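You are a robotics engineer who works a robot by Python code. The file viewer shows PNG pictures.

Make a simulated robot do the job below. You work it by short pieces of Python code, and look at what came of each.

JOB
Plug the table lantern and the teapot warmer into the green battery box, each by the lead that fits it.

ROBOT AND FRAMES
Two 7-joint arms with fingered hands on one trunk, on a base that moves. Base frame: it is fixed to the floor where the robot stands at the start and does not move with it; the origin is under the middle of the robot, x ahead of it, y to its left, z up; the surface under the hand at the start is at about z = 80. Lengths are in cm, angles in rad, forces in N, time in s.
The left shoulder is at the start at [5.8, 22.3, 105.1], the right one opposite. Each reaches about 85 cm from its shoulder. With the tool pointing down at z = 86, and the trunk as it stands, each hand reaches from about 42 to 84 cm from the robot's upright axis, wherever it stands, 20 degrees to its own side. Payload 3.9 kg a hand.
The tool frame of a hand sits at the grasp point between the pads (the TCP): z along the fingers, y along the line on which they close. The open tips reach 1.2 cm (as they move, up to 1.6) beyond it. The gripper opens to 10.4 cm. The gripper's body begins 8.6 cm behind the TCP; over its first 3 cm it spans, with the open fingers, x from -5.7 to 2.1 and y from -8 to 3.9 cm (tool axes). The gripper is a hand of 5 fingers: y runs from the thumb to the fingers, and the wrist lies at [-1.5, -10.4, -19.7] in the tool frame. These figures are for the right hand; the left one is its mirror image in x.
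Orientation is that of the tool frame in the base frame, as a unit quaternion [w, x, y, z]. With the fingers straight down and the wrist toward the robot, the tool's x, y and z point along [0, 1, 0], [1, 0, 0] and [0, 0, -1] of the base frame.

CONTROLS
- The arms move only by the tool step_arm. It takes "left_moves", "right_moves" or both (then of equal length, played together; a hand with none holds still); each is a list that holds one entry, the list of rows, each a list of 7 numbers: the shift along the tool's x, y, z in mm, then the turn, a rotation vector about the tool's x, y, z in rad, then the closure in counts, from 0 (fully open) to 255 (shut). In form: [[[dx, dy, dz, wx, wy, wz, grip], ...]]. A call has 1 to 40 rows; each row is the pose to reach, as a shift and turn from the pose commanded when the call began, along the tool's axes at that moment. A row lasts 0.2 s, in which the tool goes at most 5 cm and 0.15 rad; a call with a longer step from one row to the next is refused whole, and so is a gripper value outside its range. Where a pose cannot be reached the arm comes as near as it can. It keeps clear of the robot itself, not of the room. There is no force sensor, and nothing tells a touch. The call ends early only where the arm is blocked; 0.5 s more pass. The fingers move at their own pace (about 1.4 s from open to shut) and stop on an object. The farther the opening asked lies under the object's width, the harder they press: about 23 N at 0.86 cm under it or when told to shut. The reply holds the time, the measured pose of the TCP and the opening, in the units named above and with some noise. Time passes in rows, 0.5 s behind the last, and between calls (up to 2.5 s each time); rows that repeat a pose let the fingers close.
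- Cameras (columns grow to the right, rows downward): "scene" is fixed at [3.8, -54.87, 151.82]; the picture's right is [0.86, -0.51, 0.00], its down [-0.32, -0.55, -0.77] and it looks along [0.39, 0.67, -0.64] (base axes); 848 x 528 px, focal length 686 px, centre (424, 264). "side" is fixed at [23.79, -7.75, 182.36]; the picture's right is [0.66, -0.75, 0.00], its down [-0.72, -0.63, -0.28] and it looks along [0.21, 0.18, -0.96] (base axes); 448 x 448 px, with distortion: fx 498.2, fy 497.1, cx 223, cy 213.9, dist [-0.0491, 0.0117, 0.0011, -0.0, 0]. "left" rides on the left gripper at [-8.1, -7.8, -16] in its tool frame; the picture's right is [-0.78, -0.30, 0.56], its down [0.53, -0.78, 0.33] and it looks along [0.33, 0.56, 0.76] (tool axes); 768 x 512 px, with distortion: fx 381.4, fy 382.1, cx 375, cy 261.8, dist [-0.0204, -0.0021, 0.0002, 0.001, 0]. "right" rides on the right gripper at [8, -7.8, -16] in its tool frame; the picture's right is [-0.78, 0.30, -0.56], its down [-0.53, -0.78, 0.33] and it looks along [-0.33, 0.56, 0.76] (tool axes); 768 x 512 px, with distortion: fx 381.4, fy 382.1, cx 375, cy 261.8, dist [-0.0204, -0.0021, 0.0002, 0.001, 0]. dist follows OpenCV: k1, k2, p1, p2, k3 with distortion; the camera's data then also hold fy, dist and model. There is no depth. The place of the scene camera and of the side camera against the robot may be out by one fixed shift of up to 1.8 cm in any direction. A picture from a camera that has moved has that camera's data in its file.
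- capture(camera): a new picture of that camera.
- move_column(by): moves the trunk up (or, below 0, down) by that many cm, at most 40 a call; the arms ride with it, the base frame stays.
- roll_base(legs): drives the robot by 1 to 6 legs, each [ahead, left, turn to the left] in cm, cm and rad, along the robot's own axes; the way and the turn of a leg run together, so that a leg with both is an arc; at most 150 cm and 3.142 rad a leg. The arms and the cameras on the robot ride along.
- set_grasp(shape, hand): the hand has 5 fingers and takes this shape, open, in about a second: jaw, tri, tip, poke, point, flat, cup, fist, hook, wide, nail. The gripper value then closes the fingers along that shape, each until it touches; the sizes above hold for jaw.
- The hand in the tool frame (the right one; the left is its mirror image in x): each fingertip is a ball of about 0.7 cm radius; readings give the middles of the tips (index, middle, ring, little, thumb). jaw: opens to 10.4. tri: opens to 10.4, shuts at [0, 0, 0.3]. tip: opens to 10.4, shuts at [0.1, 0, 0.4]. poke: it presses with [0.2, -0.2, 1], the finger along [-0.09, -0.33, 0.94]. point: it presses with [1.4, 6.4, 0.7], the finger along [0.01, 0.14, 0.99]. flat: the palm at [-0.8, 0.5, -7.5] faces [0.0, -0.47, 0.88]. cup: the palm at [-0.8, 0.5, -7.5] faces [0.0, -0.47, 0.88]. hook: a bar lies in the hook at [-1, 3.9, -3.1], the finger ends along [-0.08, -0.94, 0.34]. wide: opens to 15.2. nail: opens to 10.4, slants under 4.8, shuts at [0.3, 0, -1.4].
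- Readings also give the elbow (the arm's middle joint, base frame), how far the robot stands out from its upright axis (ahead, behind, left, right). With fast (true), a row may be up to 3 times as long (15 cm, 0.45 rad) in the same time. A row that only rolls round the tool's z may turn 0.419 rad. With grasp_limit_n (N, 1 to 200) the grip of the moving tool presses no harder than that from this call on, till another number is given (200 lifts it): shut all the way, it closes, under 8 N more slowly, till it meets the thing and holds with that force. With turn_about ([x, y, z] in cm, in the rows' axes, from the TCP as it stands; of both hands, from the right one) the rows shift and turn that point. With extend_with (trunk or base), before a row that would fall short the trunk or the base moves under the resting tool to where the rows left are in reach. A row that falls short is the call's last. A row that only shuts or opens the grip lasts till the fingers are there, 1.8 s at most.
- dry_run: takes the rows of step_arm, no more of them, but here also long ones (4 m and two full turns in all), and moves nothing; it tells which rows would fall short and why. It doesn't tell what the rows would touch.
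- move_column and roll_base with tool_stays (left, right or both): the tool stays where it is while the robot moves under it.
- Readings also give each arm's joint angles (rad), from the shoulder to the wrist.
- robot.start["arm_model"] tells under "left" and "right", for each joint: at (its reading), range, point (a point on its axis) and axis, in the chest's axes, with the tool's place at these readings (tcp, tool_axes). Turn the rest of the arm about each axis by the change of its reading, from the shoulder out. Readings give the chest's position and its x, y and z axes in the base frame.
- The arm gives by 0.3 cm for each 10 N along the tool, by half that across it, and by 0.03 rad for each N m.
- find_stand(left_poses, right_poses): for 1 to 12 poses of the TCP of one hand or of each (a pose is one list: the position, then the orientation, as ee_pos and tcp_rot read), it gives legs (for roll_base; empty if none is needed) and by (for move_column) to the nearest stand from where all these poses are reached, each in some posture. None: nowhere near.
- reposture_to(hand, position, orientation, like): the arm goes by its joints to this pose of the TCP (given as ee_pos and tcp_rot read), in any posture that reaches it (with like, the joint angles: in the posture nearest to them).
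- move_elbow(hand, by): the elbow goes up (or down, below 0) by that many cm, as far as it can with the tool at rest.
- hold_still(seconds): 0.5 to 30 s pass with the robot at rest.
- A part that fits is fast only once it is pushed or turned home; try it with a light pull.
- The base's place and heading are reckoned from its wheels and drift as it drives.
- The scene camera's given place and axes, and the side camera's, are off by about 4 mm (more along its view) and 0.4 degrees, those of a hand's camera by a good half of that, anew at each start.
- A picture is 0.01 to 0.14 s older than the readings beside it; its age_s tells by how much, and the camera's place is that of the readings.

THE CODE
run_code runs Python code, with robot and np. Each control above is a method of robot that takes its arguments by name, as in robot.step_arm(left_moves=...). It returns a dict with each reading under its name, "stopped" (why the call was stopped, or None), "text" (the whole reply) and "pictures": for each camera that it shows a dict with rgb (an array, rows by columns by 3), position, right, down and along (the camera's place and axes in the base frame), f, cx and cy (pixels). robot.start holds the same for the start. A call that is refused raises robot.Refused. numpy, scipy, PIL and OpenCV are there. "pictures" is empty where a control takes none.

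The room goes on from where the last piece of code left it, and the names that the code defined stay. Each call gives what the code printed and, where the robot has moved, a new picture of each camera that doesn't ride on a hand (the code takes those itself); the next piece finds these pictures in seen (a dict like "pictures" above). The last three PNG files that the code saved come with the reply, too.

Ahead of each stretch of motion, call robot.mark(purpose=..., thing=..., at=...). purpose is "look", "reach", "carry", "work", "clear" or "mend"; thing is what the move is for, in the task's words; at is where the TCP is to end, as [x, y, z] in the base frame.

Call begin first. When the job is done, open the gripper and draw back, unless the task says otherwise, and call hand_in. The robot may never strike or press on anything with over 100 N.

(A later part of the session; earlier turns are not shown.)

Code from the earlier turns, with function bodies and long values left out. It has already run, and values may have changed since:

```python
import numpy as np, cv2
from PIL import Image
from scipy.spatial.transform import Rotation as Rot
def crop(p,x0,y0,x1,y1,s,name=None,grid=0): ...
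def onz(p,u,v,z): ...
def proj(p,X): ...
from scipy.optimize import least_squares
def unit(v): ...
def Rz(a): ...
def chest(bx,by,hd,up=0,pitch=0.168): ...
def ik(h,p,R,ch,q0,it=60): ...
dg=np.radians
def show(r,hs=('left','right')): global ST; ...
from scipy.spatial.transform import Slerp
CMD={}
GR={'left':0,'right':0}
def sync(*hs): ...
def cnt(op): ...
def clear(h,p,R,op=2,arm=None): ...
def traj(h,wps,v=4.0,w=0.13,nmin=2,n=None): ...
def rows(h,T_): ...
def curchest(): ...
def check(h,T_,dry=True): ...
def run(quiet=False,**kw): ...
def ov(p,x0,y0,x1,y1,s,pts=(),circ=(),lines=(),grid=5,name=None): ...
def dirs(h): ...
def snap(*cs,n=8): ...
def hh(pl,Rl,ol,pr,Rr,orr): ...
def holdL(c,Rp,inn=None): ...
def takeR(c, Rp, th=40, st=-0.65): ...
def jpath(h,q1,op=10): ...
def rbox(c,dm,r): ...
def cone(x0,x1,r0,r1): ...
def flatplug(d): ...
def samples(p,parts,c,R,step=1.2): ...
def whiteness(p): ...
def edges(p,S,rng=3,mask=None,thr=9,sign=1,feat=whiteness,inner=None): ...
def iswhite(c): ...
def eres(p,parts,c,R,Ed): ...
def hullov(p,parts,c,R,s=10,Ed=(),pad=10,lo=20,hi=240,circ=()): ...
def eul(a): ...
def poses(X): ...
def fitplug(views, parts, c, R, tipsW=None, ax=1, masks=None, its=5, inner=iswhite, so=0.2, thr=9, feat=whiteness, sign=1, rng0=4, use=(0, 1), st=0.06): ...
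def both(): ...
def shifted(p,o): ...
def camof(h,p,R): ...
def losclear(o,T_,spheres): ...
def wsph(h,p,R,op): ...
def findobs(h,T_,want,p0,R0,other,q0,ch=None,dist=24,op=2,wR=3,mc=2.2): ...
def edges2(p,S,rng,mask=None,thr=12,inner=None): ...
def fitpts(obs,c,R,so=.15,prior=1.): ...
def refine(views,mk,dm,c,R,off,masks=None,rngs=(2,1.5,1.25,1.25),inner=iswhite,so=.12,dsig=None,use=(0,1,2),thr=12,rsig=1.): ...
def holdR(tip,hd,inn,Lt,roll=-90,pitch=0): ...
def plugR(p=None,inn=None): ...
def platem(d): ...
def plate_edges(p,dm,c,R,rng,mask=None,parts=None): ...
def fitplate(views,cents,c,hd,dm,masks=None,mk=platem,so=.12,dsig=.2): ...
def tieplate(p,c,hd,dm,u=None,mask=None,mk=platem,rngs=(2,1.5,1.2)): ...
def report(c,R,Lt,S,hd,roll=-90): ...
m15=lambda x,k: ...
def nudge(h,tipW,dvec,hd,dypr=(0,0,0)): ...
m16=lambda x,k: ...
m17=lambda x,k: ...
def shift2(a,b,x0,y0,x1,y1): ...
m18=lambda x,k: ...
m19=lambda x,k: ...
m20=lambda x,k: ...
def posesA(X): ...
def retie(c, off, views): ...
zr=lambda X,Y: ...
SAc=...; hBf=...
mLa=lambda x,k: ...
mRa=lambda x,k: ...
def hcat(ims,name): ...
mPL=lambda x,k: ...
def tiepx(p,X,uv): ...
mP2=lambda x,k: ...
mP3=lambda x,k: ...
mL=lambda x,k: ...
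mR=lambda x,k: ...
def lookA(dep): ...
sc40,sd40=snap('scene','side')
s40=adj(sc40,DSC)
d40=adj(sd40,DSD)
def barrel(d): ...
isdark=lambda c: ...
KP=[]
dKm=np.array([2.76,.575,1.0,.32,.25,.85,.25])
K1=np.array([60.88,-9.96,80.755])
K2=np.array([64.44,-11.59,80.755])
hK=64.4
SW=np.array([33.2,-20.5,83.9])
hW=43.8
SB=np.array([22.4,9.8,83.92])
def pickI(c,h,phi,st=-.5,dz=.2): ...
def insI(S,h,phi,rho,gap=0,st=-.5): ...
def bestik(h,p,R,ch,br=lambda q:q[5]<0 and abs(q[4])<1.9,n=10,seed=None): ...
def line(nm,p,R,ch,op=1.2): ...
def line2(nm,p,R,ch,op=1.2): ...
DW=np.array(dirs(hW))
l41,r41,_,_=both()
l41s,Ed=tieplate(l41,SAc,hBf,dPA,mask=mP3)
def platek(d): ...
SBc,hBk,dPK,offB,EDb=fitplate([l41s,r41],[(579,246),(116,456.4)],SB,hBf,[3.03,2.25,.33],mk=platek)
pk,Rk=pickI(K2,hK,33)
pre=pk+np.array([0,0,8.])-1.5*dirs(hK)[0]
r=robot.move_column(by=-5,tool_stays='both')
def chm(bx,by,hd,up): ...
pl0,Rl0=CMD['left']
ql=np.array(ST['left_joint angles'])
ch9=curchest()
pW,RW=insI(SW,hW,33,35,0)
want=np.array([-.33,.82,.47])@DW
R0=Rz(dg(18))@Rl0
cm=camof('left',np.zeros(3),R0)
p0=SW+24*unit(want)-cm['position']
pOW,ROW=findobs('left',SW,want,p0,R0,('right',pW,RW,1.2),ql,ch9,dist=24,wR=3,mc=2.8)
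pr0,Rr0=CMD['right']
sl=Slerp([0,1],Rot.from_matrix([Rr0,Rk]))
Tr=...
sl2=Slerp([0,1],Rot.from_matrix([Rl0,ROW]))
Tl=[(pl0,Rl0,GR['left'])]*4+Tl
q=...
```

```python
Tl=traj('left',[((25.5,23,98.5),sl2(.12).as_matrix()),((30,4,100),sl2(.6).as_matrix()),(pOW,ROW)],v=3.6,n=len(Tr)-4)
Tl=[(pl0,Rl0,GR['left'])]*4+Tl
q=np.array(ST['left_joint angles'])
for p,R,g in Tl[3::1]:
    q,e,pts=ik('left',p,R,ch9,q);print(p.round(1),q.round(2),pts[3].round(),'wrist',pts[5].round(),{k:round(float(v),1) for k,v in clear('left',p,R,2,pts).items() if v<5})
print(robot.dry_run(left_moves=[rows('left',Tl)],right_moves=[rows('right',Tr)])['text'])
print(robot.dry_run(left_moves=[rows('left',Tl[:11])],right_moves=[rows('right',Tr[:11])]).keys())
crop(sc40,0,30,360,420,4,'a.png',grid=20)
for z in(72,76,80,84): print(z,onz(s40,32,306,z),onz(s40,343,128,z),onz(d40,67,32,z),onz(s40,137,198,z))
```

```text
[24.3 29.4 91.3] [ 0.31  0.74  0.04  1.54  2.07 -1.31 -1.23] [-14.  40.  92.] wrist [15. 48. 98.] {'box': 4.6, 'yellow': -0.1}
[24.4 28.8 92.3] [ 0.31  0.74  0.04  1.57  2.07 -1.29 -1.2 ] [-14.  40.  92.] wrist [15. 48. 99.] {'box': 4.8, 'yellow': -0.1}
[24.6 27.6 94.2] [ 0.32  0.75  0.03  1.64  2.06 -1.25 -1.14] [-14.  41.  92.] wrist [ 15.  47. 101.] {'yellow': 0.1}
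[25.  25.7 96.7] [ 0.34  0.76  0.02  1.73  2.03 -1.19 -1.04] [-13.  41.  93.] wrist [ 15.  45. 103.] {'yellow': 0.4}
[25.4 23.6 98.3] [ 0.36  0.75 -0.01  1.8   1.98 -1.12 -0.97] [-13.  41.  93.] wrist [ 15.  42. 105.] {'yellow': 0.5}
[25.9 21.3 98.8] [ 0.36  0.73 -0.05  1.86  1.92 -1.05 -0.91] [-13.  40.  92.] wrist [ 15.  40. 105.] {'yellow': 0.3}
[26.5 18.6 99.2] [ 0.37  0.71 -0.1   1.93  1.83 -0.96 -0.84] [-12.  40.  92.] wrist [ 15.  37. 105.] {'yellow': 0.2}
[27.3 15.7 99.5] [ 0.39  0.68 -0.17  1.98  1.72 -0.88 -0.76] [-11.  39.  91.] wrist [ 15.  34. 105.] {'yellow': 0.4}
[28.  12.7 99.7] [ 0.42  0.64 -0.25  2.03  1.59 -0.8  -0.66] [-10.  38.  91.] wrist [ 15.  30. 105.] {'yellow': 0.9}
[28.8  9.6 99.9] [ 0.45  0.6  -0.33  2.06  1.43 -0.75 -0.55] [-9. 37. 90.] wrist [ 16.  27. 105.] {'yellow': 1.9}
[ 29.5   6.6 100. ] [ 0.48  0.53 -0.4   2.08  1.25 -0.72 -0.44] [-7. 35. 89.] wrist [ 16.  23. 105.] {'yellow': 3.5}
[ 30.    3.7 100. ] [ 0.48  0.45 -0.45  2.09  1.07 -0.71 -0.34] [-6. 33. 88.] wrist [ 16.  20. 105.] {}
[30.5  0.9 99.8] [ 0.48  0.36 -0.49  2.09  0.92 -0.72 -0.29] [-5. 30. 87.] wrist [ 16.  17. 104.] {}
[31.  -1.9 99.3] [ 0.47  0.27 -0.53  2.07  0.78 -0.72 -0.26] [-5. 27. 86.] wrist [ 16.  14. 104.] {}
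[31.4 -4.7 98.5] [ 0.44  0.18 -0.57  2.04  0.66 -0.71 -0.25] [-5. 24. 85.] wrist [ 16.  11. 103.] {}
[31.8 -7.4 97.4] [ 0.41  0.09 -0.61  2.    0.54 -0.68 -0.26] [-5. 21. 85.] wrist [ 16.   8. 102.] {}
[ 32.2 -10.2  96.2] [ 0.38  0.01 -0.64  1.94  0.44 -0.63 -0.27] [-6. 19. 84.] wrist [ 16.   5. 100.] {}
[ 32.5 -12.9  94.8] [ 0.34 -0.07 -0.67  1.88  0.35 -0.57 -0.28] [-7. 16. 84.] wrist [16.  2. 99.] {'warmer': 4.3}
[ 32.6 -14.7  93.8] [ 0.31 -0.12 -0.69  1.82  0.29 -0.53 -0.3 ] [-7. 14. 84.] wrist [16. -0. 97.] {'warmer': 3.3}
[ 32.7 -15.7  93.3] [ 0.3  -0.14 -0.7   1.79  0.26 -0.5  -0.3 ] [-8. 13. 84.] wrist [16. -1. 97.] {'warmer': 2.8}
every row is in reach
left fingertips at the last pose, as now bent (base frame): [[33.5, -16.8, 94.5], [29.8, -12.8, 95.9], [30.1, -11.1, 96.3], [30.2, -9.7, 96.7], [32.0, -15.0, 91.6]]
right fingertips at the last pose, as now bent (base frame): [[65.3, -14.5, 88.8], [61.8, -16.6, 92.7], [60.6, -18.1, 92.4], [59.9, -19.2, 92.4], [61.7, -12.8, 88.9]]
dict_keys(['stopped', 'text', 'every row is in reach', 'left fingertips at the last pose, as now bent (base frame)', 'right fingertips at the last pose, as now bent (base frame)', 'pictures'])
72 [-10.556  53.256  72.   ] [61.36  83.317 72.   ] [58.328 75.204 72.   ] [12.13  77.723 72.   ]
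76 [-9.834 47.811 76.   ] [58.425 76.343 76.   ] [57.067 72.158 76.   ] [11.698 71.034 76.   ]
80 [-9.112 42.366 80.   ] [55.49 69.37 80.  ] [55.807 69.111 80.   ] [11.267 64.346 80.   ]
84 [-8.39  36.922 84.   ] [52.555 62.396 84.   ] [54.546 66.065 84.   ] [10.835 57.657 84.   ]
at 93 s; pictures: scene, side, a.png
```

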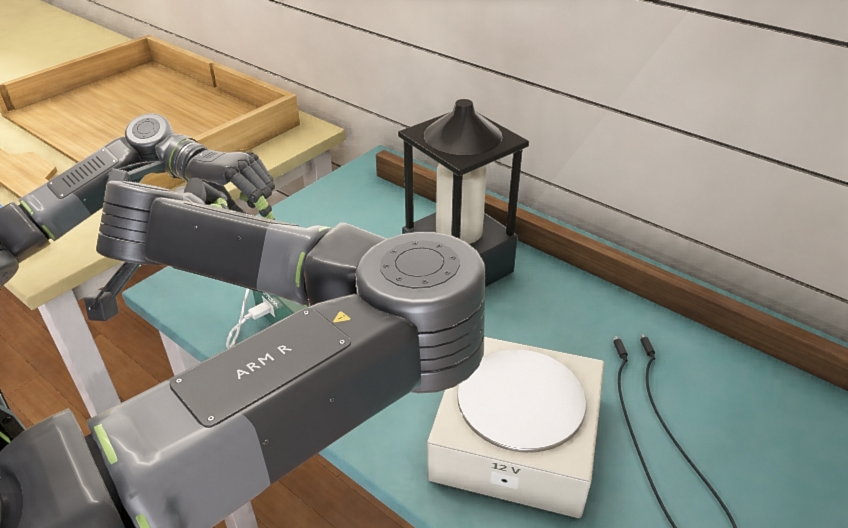

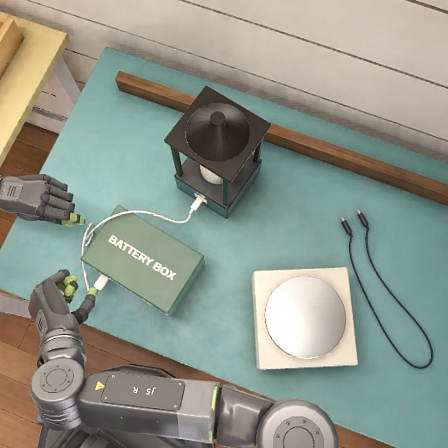

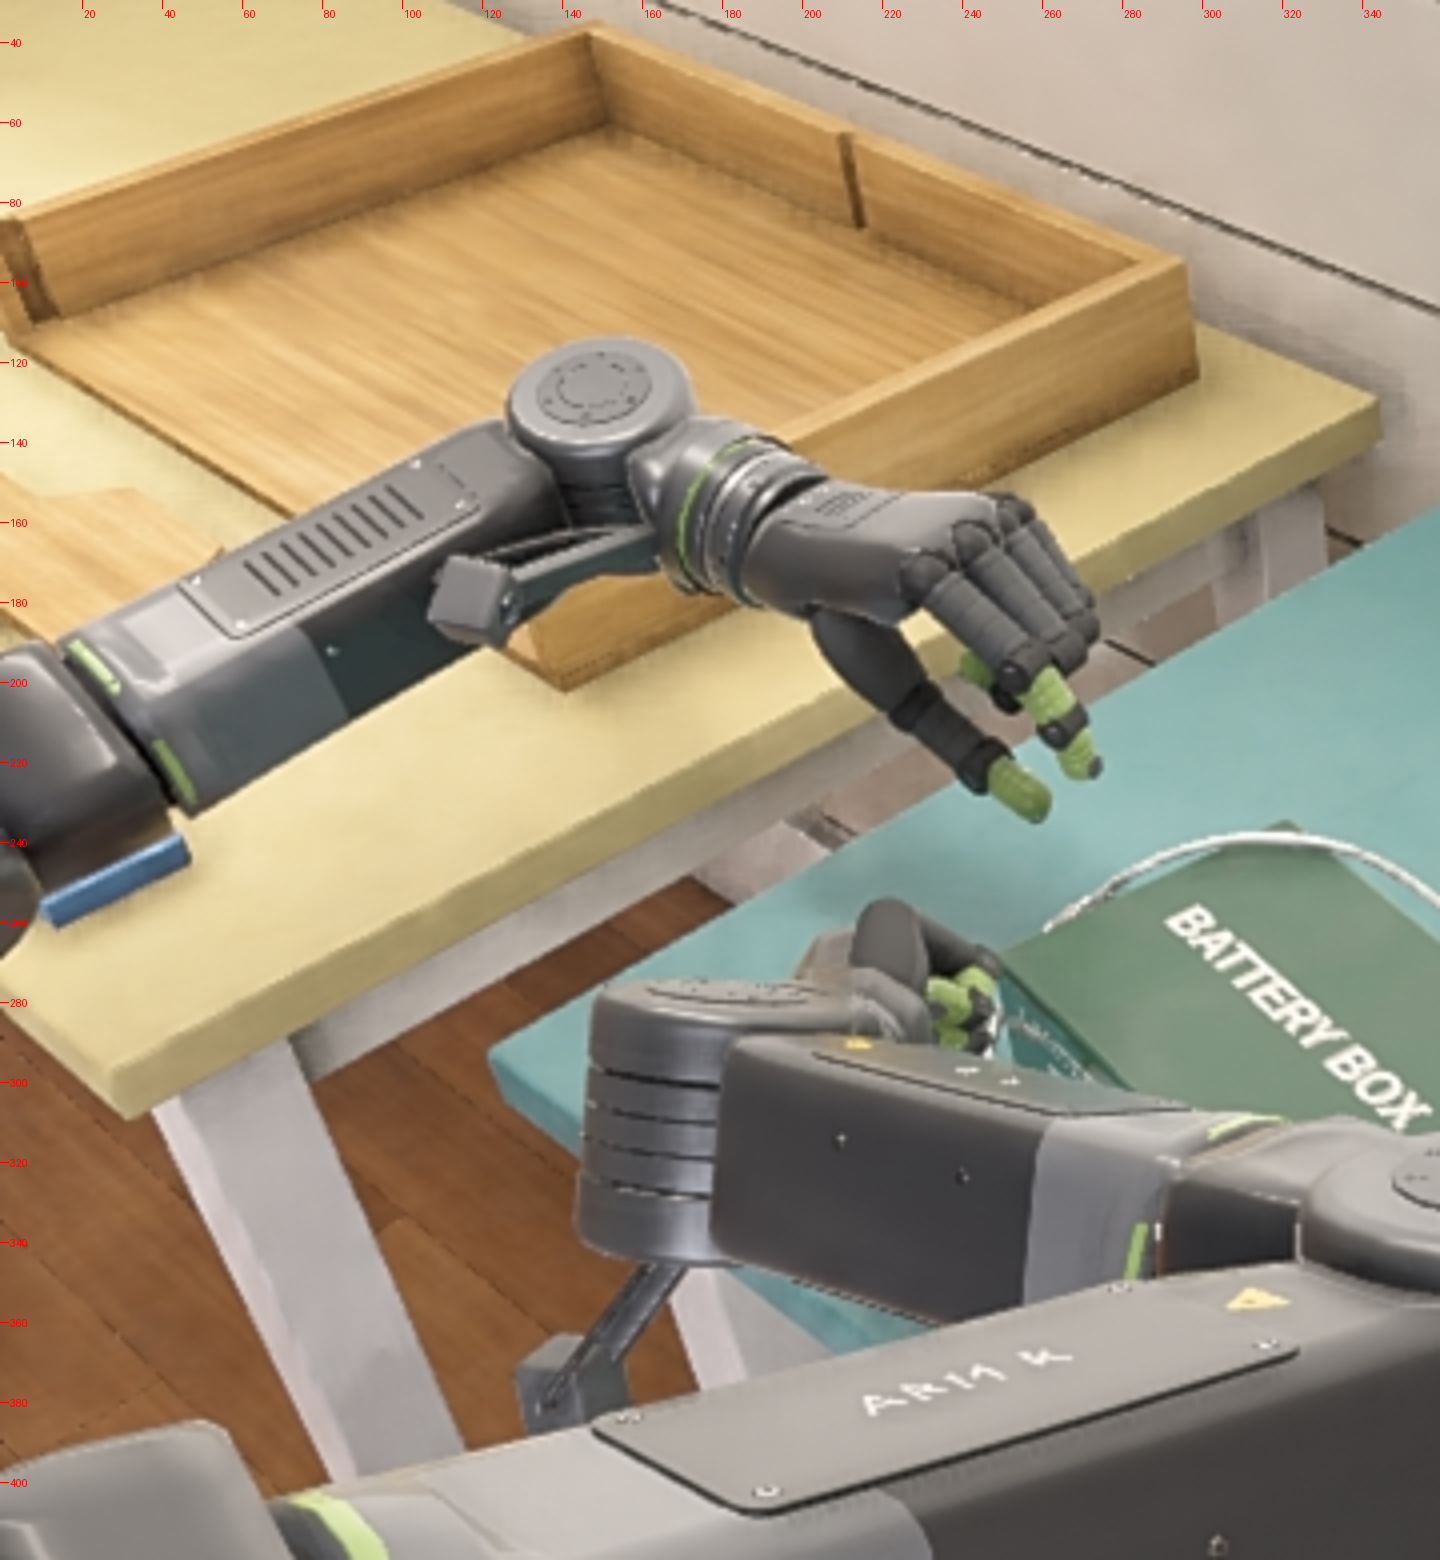

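```python
robot.mark(purpose='reach',thing='outer plug of the black lead',at=list(pk))
r=run(left=Tl,right=Tr)
l42,r42,tL,tR=both();sc42,sd42=snap('scene','side')
print(tR)
Image.fromarray(l42['rgb']).save('b.png');Image.fromarray(r42['rgb']).save('c.png')
PK=barrel(dKm)
hcat([hullov(r42,PK,K2,Rz(dg(hK)),s=10,pad=15,lo=0,hi=220),hullov(r42,PK,K1,Rz(dg(hK)),s=10,pad=15,lo=0,hi=220)],'a.png')
```

```text
t 98.8 stopped None
left [32.56, -15.77, 93.26] [0.378, 0.814, 0.368, 0.241] open 1.99 
  tips [[-0.15, 1.84, 0.4], [0.93, -0.38, -4.66], [2.54, -0.65, -5.55], [3.67, -0.91, -6.16], [-0.04, -1.88, 0.33]] 
  q [0.379, -0.051, -0.794, 1.819, 0.131, -0.497, -0.038] elbow [-5.64, 16.14, 84.27]
right [63.35, -13.68, 88.96] [-0.151, 0.812, 0.51, 0.24] open 2.09 
  tips [[-0.05, 1.74, 0.44], [-0.8, -0.32, -4.67], [-2.51, -0.7, -5.51], [-3.66, -0.71, -6.2], [-0.03, -2.0, 0.25]] 
  q [1.292, 0.422, -1.119, 0.827, 0.789, -0.801, 1.3] elbow [21.2, -33.08, 105.56]
left err [-0.166 -0.115 -0.037] rot [ 1. 10. -9.] mrad open 1.99
right err [-0.143 -0.114 -0.289] rot [-1.  1. -2.] mrad open 2.09
[[ 64.959 -14.192  88.63 ]
 [ 61.56  -12.631  88.807]]
at 99 s; pictures: scene, side, b.png, c.png, a.png
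```

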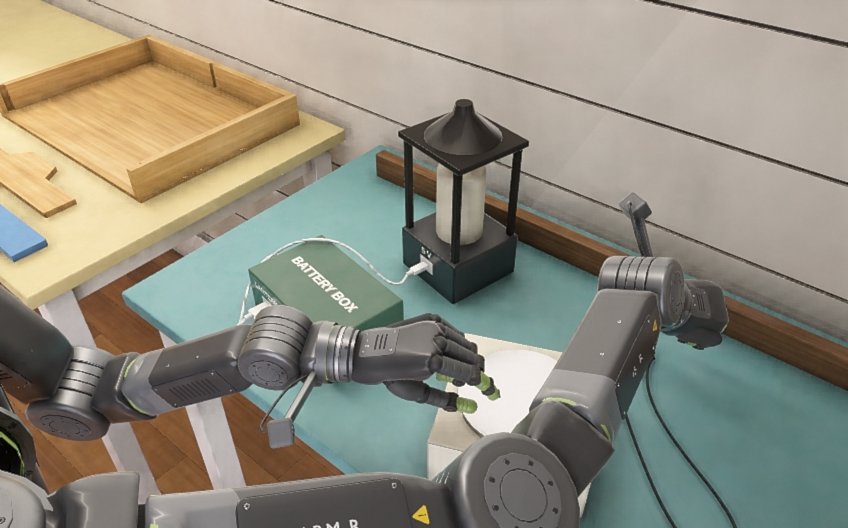

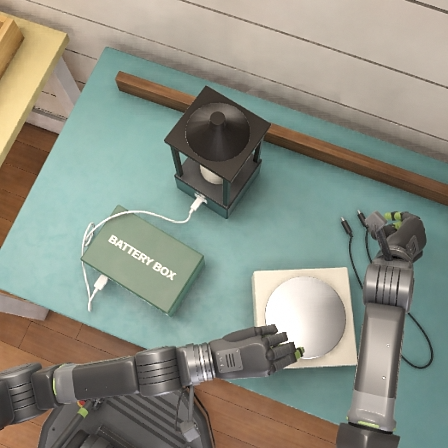

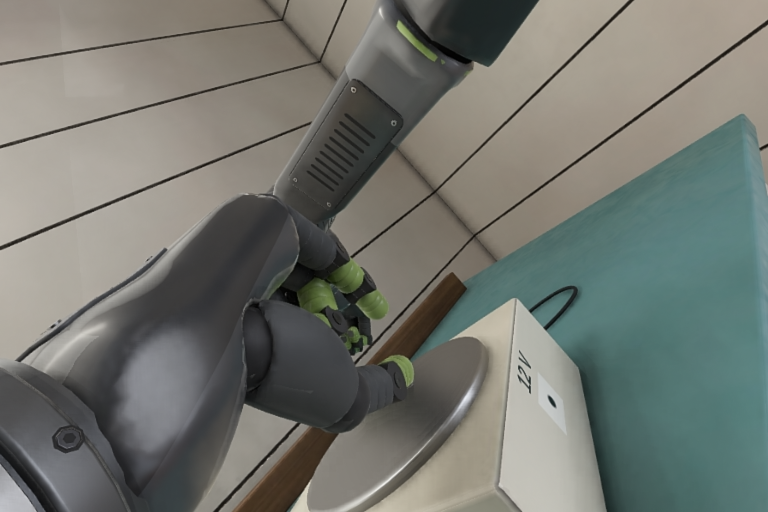

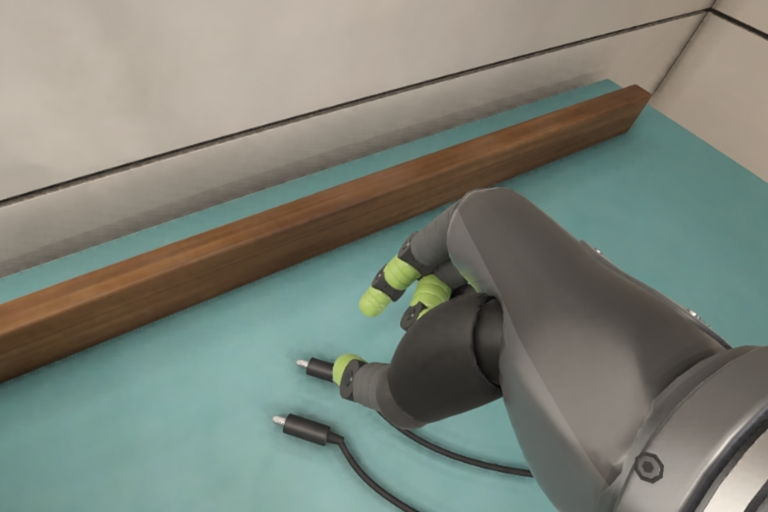

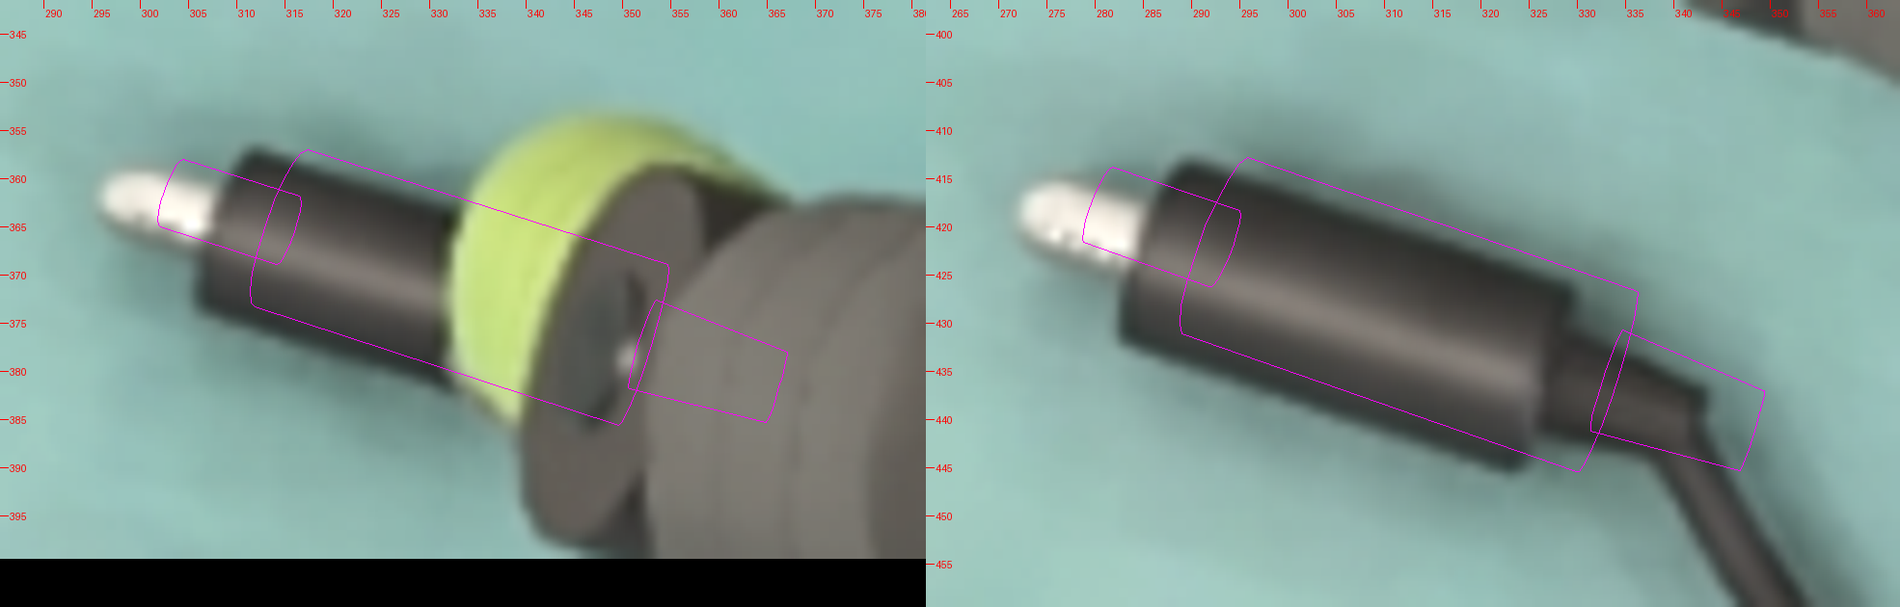

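```python
def barrel(d): # L,r,relief length,r0,r1,tip length,tip r
    x1=d[0]/2+d[5]-d[6];a_=np.linspace(0,np.pi/2,6)
    tip=np.concatenate([cone(d[0]/2-.05,x1,d[6],d[6])]+[cone(x1+d[6]*np.sin(t),0,d[6]*np.cos(t)+1e-3,0)[:20] for t in a_[1:]])
    return [cone(d[0]/2,-d[0]/2,d[1],d[1]),cone(-d[0]/2,-d[0]/2-d[2],d[3],d[4]),tip]
def fitz(p,c,hd,dm,mask=None,dsig=None,use=(0,1),rngs=(2.5,2,1.5,1.25)):
    dm=np.array(dm,float);d0=dm.copy();dsig=np.zeros(len(dm)) if dsig is None else np.array(dsig,float);fr=np.nonzero(dsig)[0];c=np.array(c,float)
    for rng in rngs:
        R=Rz(dg(hd));Ed=edges2(p,[q for q in samples(p,barrel(dm),c,R) if q[0] in use],rng,mask,12,isdark)
        def f(x):
            d=dm.copy();d[fr]=x[3:];return np.r_[eres(p,barrel(d),np.r_[x[:2],c[2]],Rz(x[2]),Ed)/.4,(d[fr]-d0[fr])/dsig[fr]]
        s=least_squares(f,np.r_[c[:2],dg(hd),dm[fr]],loss='cauchy',f_scale=1.5);c[:2]=s.x[:2];hd=np.degrees(s.x[2]);dm[fr]=s.x[3:]
    print('fitz',c,'hd %.2f'%hd,dm,len(Ed),'med %.2f'%(np.median(np.abs(s.fun))*.4));return c,hd,dm,Ed
dKm=np.array([2.76,.575,1.0,.34,.27,.88,.25])
o=onz(r42,*(proj(r42,K1)[0]+[-6,.5]),80.755)-K1;print(o)
c1k,h1k,dmk,Ed=fitz(r42,K1+o,hK,dKm,lambda x,k:not(x[0]>336 and x[1]>438),[.2,.05,.1,.05,.05,.1,.03],use=(0,1,2))
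c2k,h2k,_,Ed2=fitz(r42,K2+c1k-K1,hK,dmk,lambda x,k:x[0]<330,use=(0,2))
hcat([hullov(r42,barrel(dmk),c2k,Rz(dg(h2k)),s=10,pad=12,lo=0,hi=220,Ed=Ed2),hullov(r42,barrel(dmk),c1k,Rz(dg(h1k)),s=10,pad=12,lo=0,hi=220,Ed=Ed)],'a.png')
print(c1k-K1,c2k-K2)
# warmer plate with the left camera and the earlier scene picture
print(proj(l42,SW),proj(s40,SW))
hcat([ov(l42,525,360,580,445,10,pts=[SW]),ov(s40,485,465,525,495,20,pts=[SW])],'b.png')
```

```text
[0.023 0.38  0.   ]
fitz [60.929 -9.562 80.755] hd 64.97 [2.748 0.607 1.031 0.353 0.262 0.942 0.18 ] 131 med 0.10
fitz [ 64.489 -11.204  80.755] hd 64.16 [2.748 0.607 1.031 0.353 0.262 0.942 0.18 ] 65 med 0.13
[0.049 0.398 0.   ] [0.049 0.386 0.   ]
[[552.627 405.571]] [[503.851 480.24 ]]
at 99 s; pictures: a.png, b.png
```

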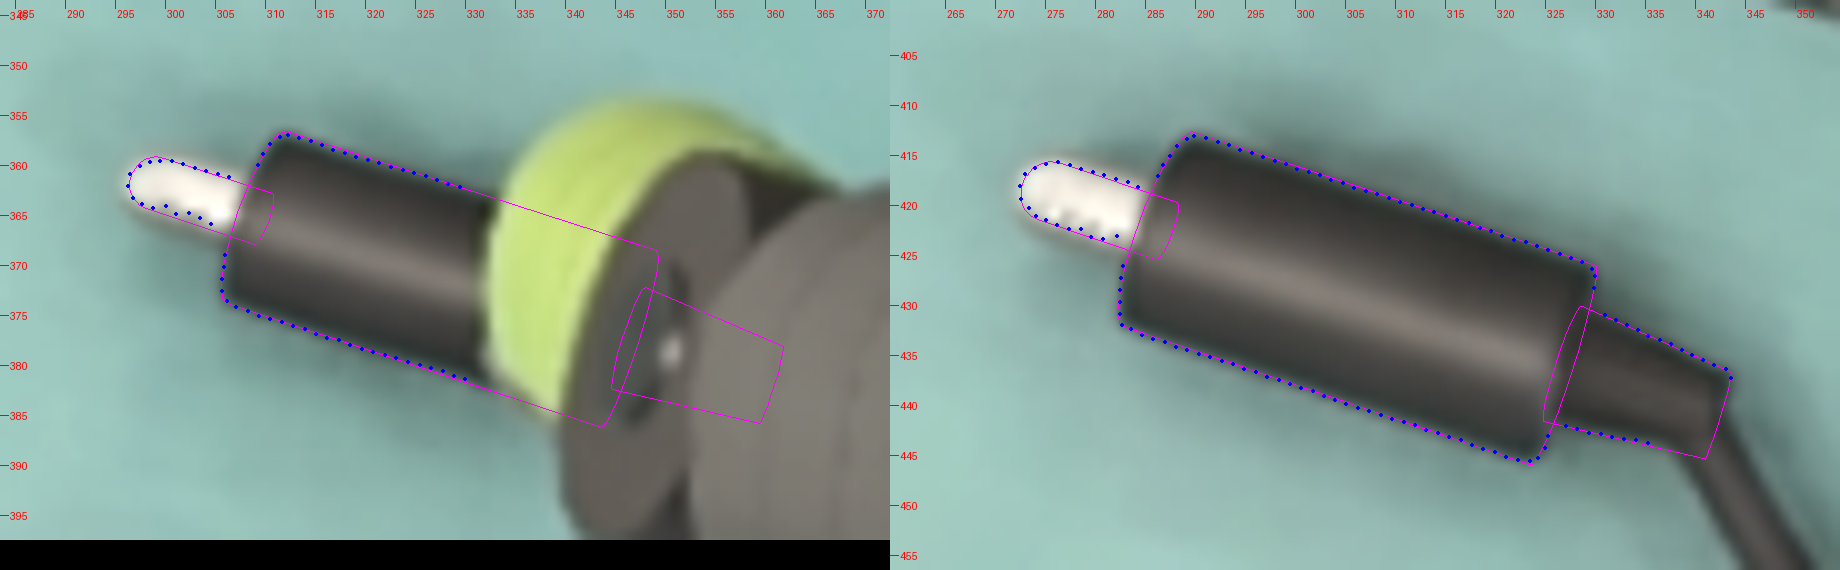

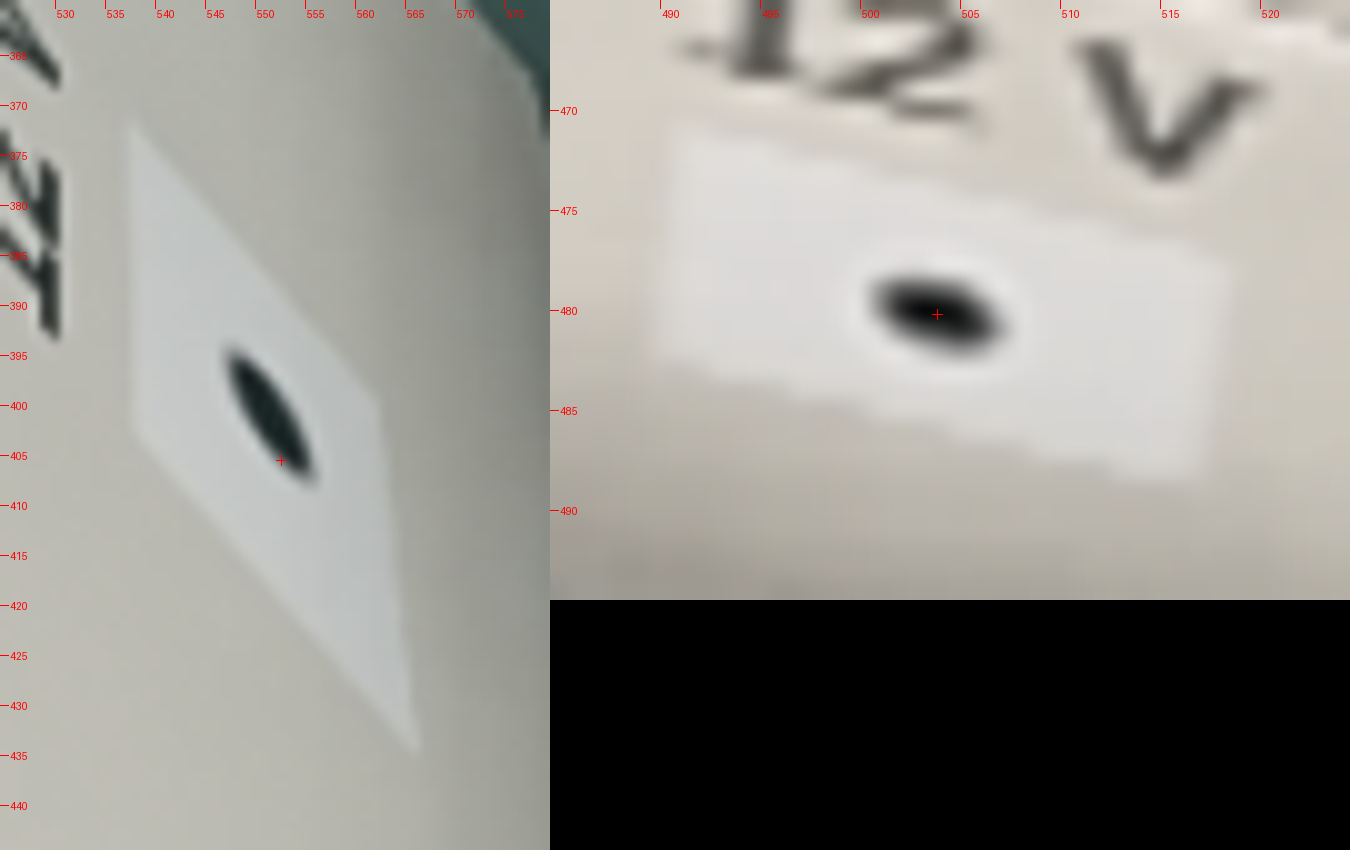

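```python
dKm=np.array([2.75,.6,1.03,.35,.262,.94,.22]);LtK=2.75/2+.94;PK=barrel(dKm)
c2k[2]=c1k[2]=80.78
errR=np.array([-.14,-.11,-.27])
pk,Rk=pickI(c2k,h2k,33,st=-.5,dz=.15)
p1=pk+[0,0,1.5]-errR
Tr=traj('right',[(p1+[0,0,2.],Rk),(p1,Rk)],v=2.)
check('right',Tr,False)
r=run(right=Tr)
l43,r43,tL,tR=both()
print('tips',tR,'mid',tR.mean(0))
mK1=lambda x,k:True
a1,ah1,_,Ed=fitz(r43,c1k,h1k,dKm,None,use=(0,));a2,ah2,_,Ed2=fitz(r43,c2k,h2k,dKm,lambda x,k:x[0]<330,use=(0,))
hcat([hullov(r43,PK,a2,Rz(dg(ah2)),s=8,pad=22,lo=0,hi=220,Ed=Ed2),hullov(r43,PK,a1,Rz(dg(ah1)),s=8,pad=12,lo=0,hi=220,Ed=Ed)],'a.png')
Image.fromarray(r43['rgb']).save('c.png')
```

```text
right 6 rows; clear {'warmer': (2.9, 5), 'table': (1.9, 5)} q [ 1.264  0.248 -1.125  0.508  0.811 -0.619  1.205] e 0.0 elbow [ 21.524 -27.779 104.042]
t 100.4 stopped None
right [64.17, -11.86, 82.75] [-0.152, 0.812, 0.51, 0.24] open 2.09 
  tips [[-0.05, 1.74, 0.44], [-0.8, -0.32, -4.67], [-2.51, -0.7, -5.51], [-3.66, -0.71, -6.2], [-0.03, -2.0, 0.25]] 
  q [1.248, 0.276, -1.105, 0.559, 0.787, -0.634, 1.22] elbow [21.38, -28.43, 103.83]
right err [-0.158 -0.144 -0.244] rot [1. 2. 2.] mrad open 2.09
tips [[ 65.795 -12.523  82.405]
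 [ 62.393 -10.969  82.581]] mid [ 64.094 -11.746  82.493]
fitz [60.94  -9.676 80.78 ] hd 65.11 [2.75  0.6   1.03  0.35  0.262 0.94  0.22 ] 114 med 0.08
fitz [ 64.387 -11.297  80.78 ] hd 59.71 [2.75  0.6   1.03  0.35  0.262 0.94  0.22 ] 9 med 0.07
at 100 s; pictures: scene, side, a.png, c.png
```

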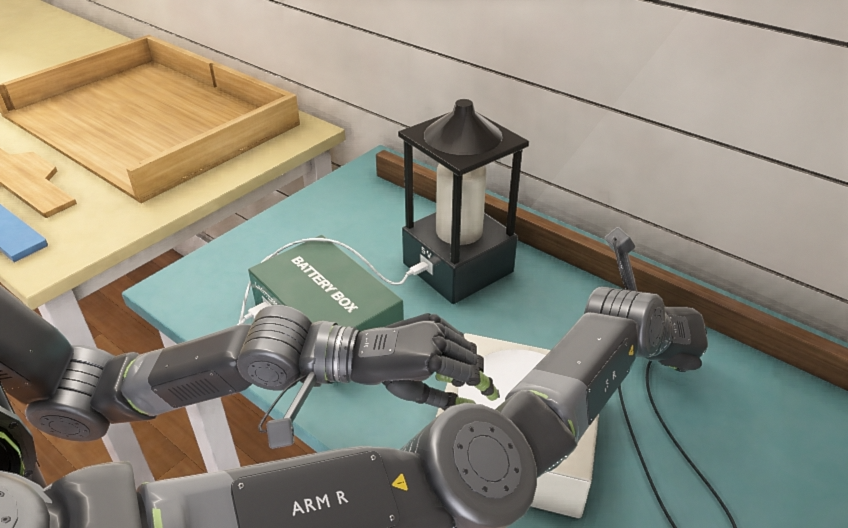

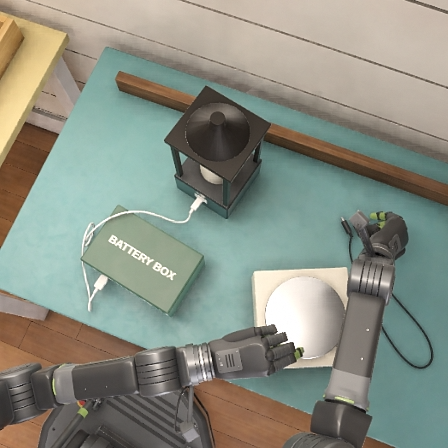

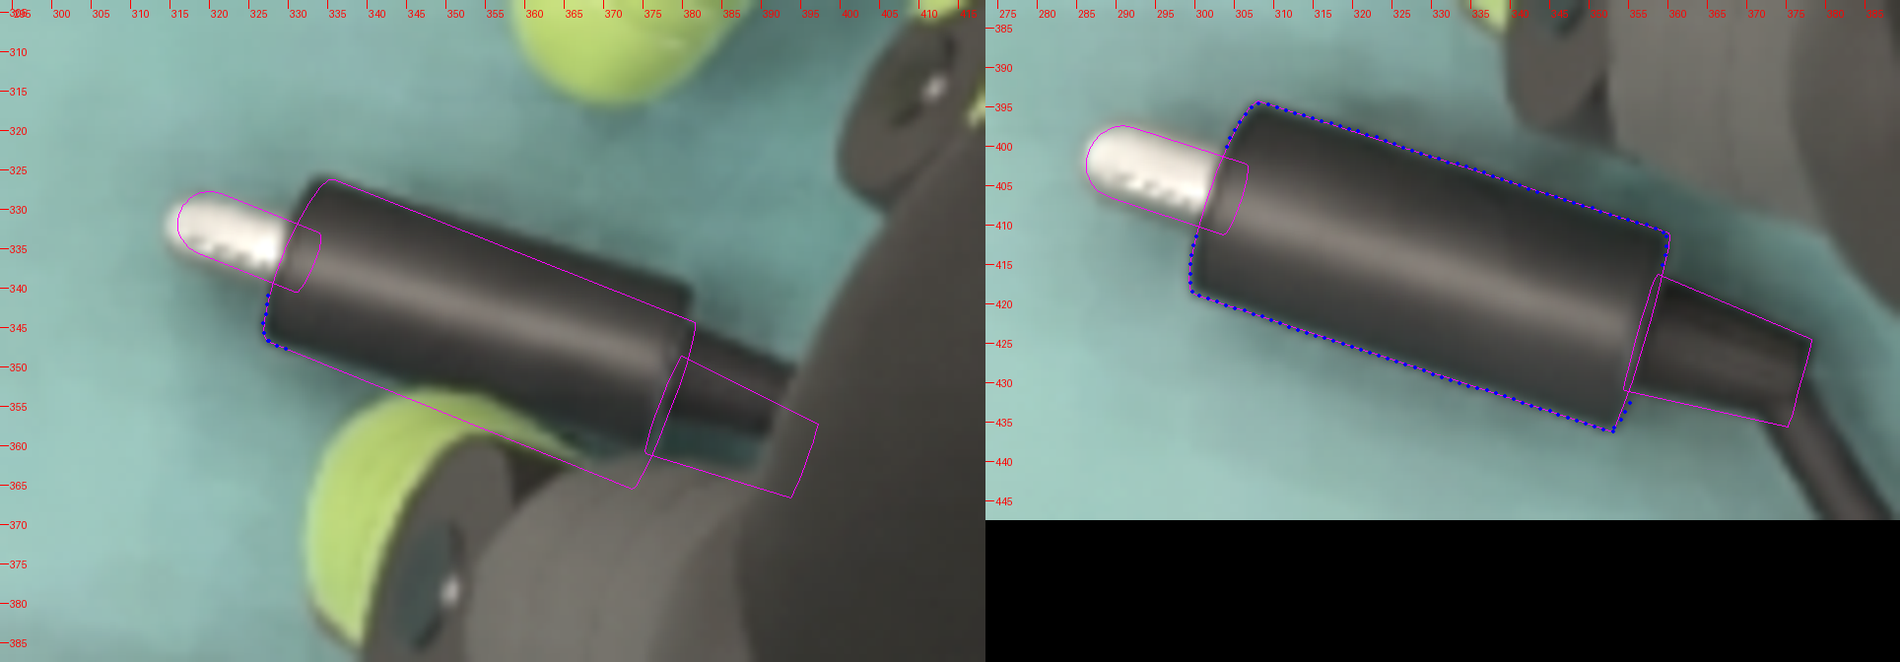

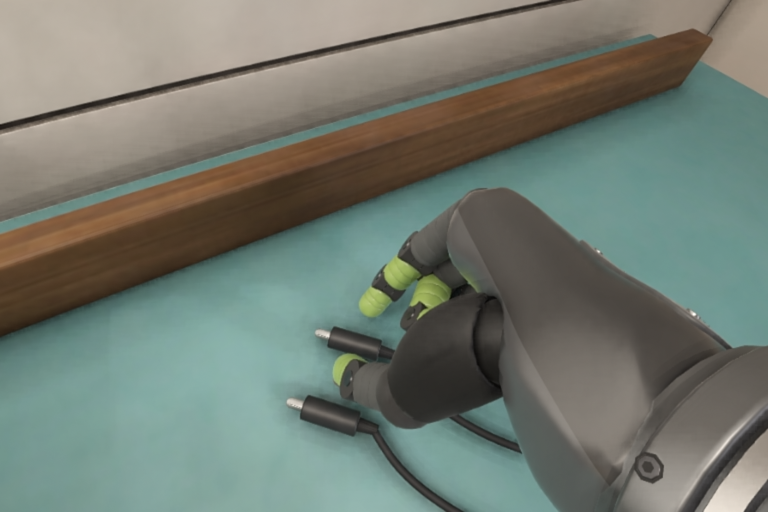

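```python
a2,ah2,_,Ed2=fitz(r43,c2k+(a1-c1k),h2k,dKm,lambda x,k:(x[0]<337 or x[1]<346),use=(0,))
print('spacing',np.linalg.norm(a2-a1),np.linalg.norm(c2k-c1k),np.linalg.norm(KP[0][0][:2]-KP[1][0][:2]))
_=fitz(r43,a1,ah1,dKm,None,[.2,.05,0,0,0,0,0],use=(0,));_=fitz(r42,c1k,h1k,dKm,None,[.2,.05,0,0,0,0,0],use=(0,))
d_,l_,u_=dirs(ah2)
print('tips rel plug (ahead,left,up)',(tR-a2)@np.array([d_,l_,u_]).T)
ov(r43,300,270,430,420,7,circ=[(tR[0],.72),(tR[1],.72)],name='a.png')
```

```text
fitz [ 64.522 -11.312  80.78 ] hd 65.32 [2.75  0.6   1.03  0.35  0.262 0.94  0.22 ] 62 med 0.04
spacing 3.938337189949061 3.9208779532753857 3.9195378020413982
fitz [60.94  -9.676 80.78 ] hd 65.12 [2.747 0.603 1.03  0.35  0.262 0.94  0.22 ] 114 med 0.07
fitz [60.918 -9.564 80.78 ] hd 65.18 [2.741 0.606 1.03  0.35  0.262 0.94  0.22 ] 86 med 0.04
tips rel plug (ahead,left,up) [[-0.569 -1.662  1.625]
 [-0.578  2.078  1.801]]
at 100 s; pictures: a.png
```

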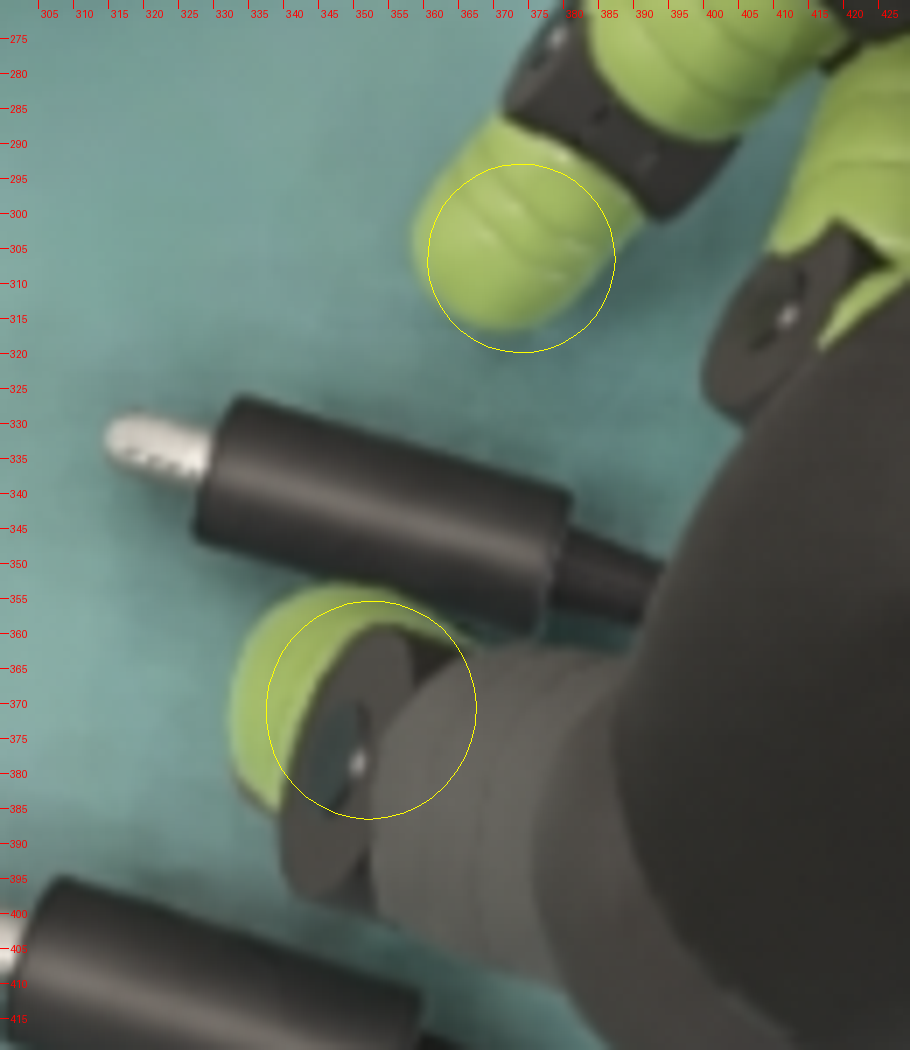

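```python
p0,R0=CMD['right']
p2=p0-.1*l_-.05*d_+[0,0,-1.53];R2=Rz(dg(.8))@R0
g0=GR['right']
Tr=[(p0+(p2-p0)*.55,R2,g0),(p2,R2,g0),(p2,R2,g0)]
r=run(right=Tr)
l44,r44,tL,tR=both()
b2,bh2,_,Ed2=fitz(r44,a2,ah2,dKm,lambda x,k:(x[0]<346 or x[1]<338),use=(0,))
print('tips rel plug (ahead,left,up)',(tR-b2)@np.array(dirs(bh2)).T)
hullov(r44,PK,b2,Rz(dg(bh2)),s=8,pad=32,lo=0,hi=220,Ed=Ed2,circ=[(tR[0],.72),(tR[1],.72)]).save('a.png')
```

```text
t 101.2 stopped None
right [64.29, -12.08, 81.37] [-0.154, 0.81, 0.512, 0.24] open 2.09 
  tips [[-0.05, 1.74, 0.44], [-0.8, -0.32, -4.67], [-2.51, -0.7, -5.51], [-3.66, -0.71, -6.2], [-0.03, -2.0, 0.25]] 
  q [1.241, 0.237, -1.089, 0.464, 0.831, -0.579, 1.138] elbow [21.54, -27.01, 103.68]
right err [-0.108 -0.277 -0.094] rot [ 4.  2. -5.] mrad open 2.09
fitz [ 64.521 -11.154  80.78 ] hd 65.33 [2.75  0.6   1.03  0.35  0.262 0.94  0.22 ] 77 med 0.05
tips rel plug (ahead,left,up) [[-0.595 -1.839  0.084]
 [-0.634  1.901  0.274]]
at 101 s; pictures: scene, side, a.png
```

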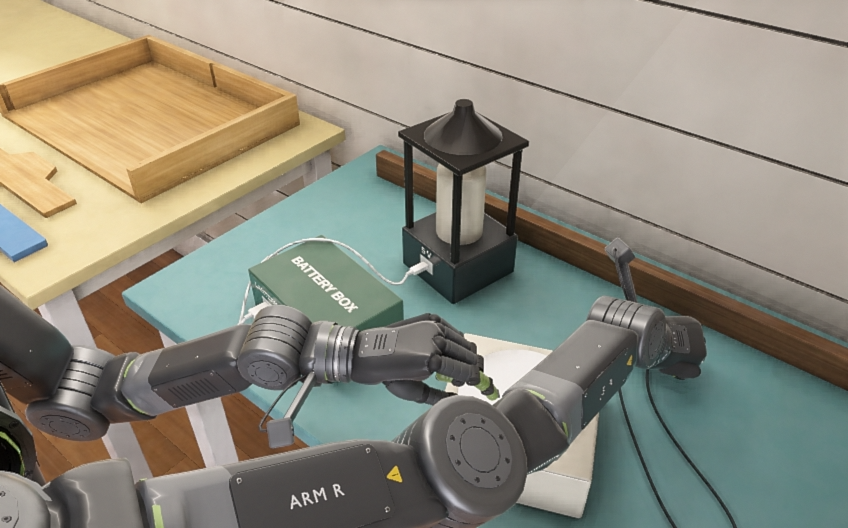

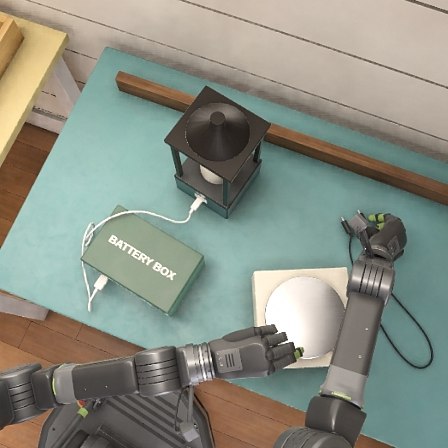

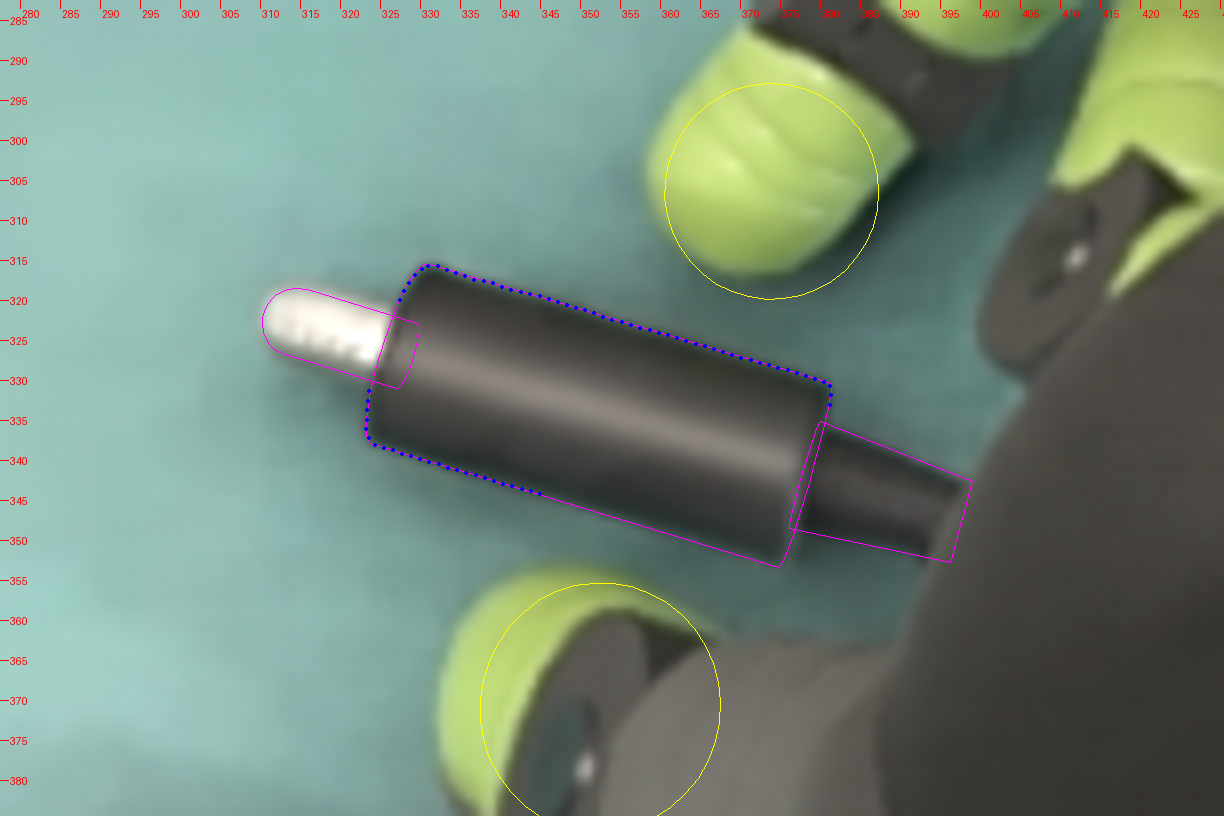

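```python
r=run(right=[(p2,R2,255)],grasp_limit_n=18)
l45,r45,tL,tR=both()
hullov(r45,PK,b2,Rz(dg(bh2)),s=8,pad=32,lo=0,hi=220,circ=[(tR[0],.72),(tR[1],.72)]).save('a.png')
print('tips rel plug (ahead,left,up)',(tR-b2)@np.array(dirs(bh2)).T)
```

```text
t 102.5 stopped None
right [64.36, -12.04, 81.69] [-0.153, 0.809, 0.513, 0.242] open 0.49 
  tips [[0.27, 0.53, 0.38], [-0.75, -0.38, -5.22], [-2.42, -0.7, -6.07], [-3.6, -0.78, -6.59], [0.15, -0.58, 0.09]] 
  q [1.243, 0.241, -1.089, 0.469, 0.827, -0.581, 1.143] elbow [21.28, -26.94, 103.62]
right err [-0.038 -0.237  0.226] rot [ 4. -3. -4.] mrad open 0.49
tips rel plug (ahead,left,up) [[-0.321 -0.707  0.789]
 [-0.565  0.406  0.967]]
at 103 s; pictures: scene, side, a.png
```

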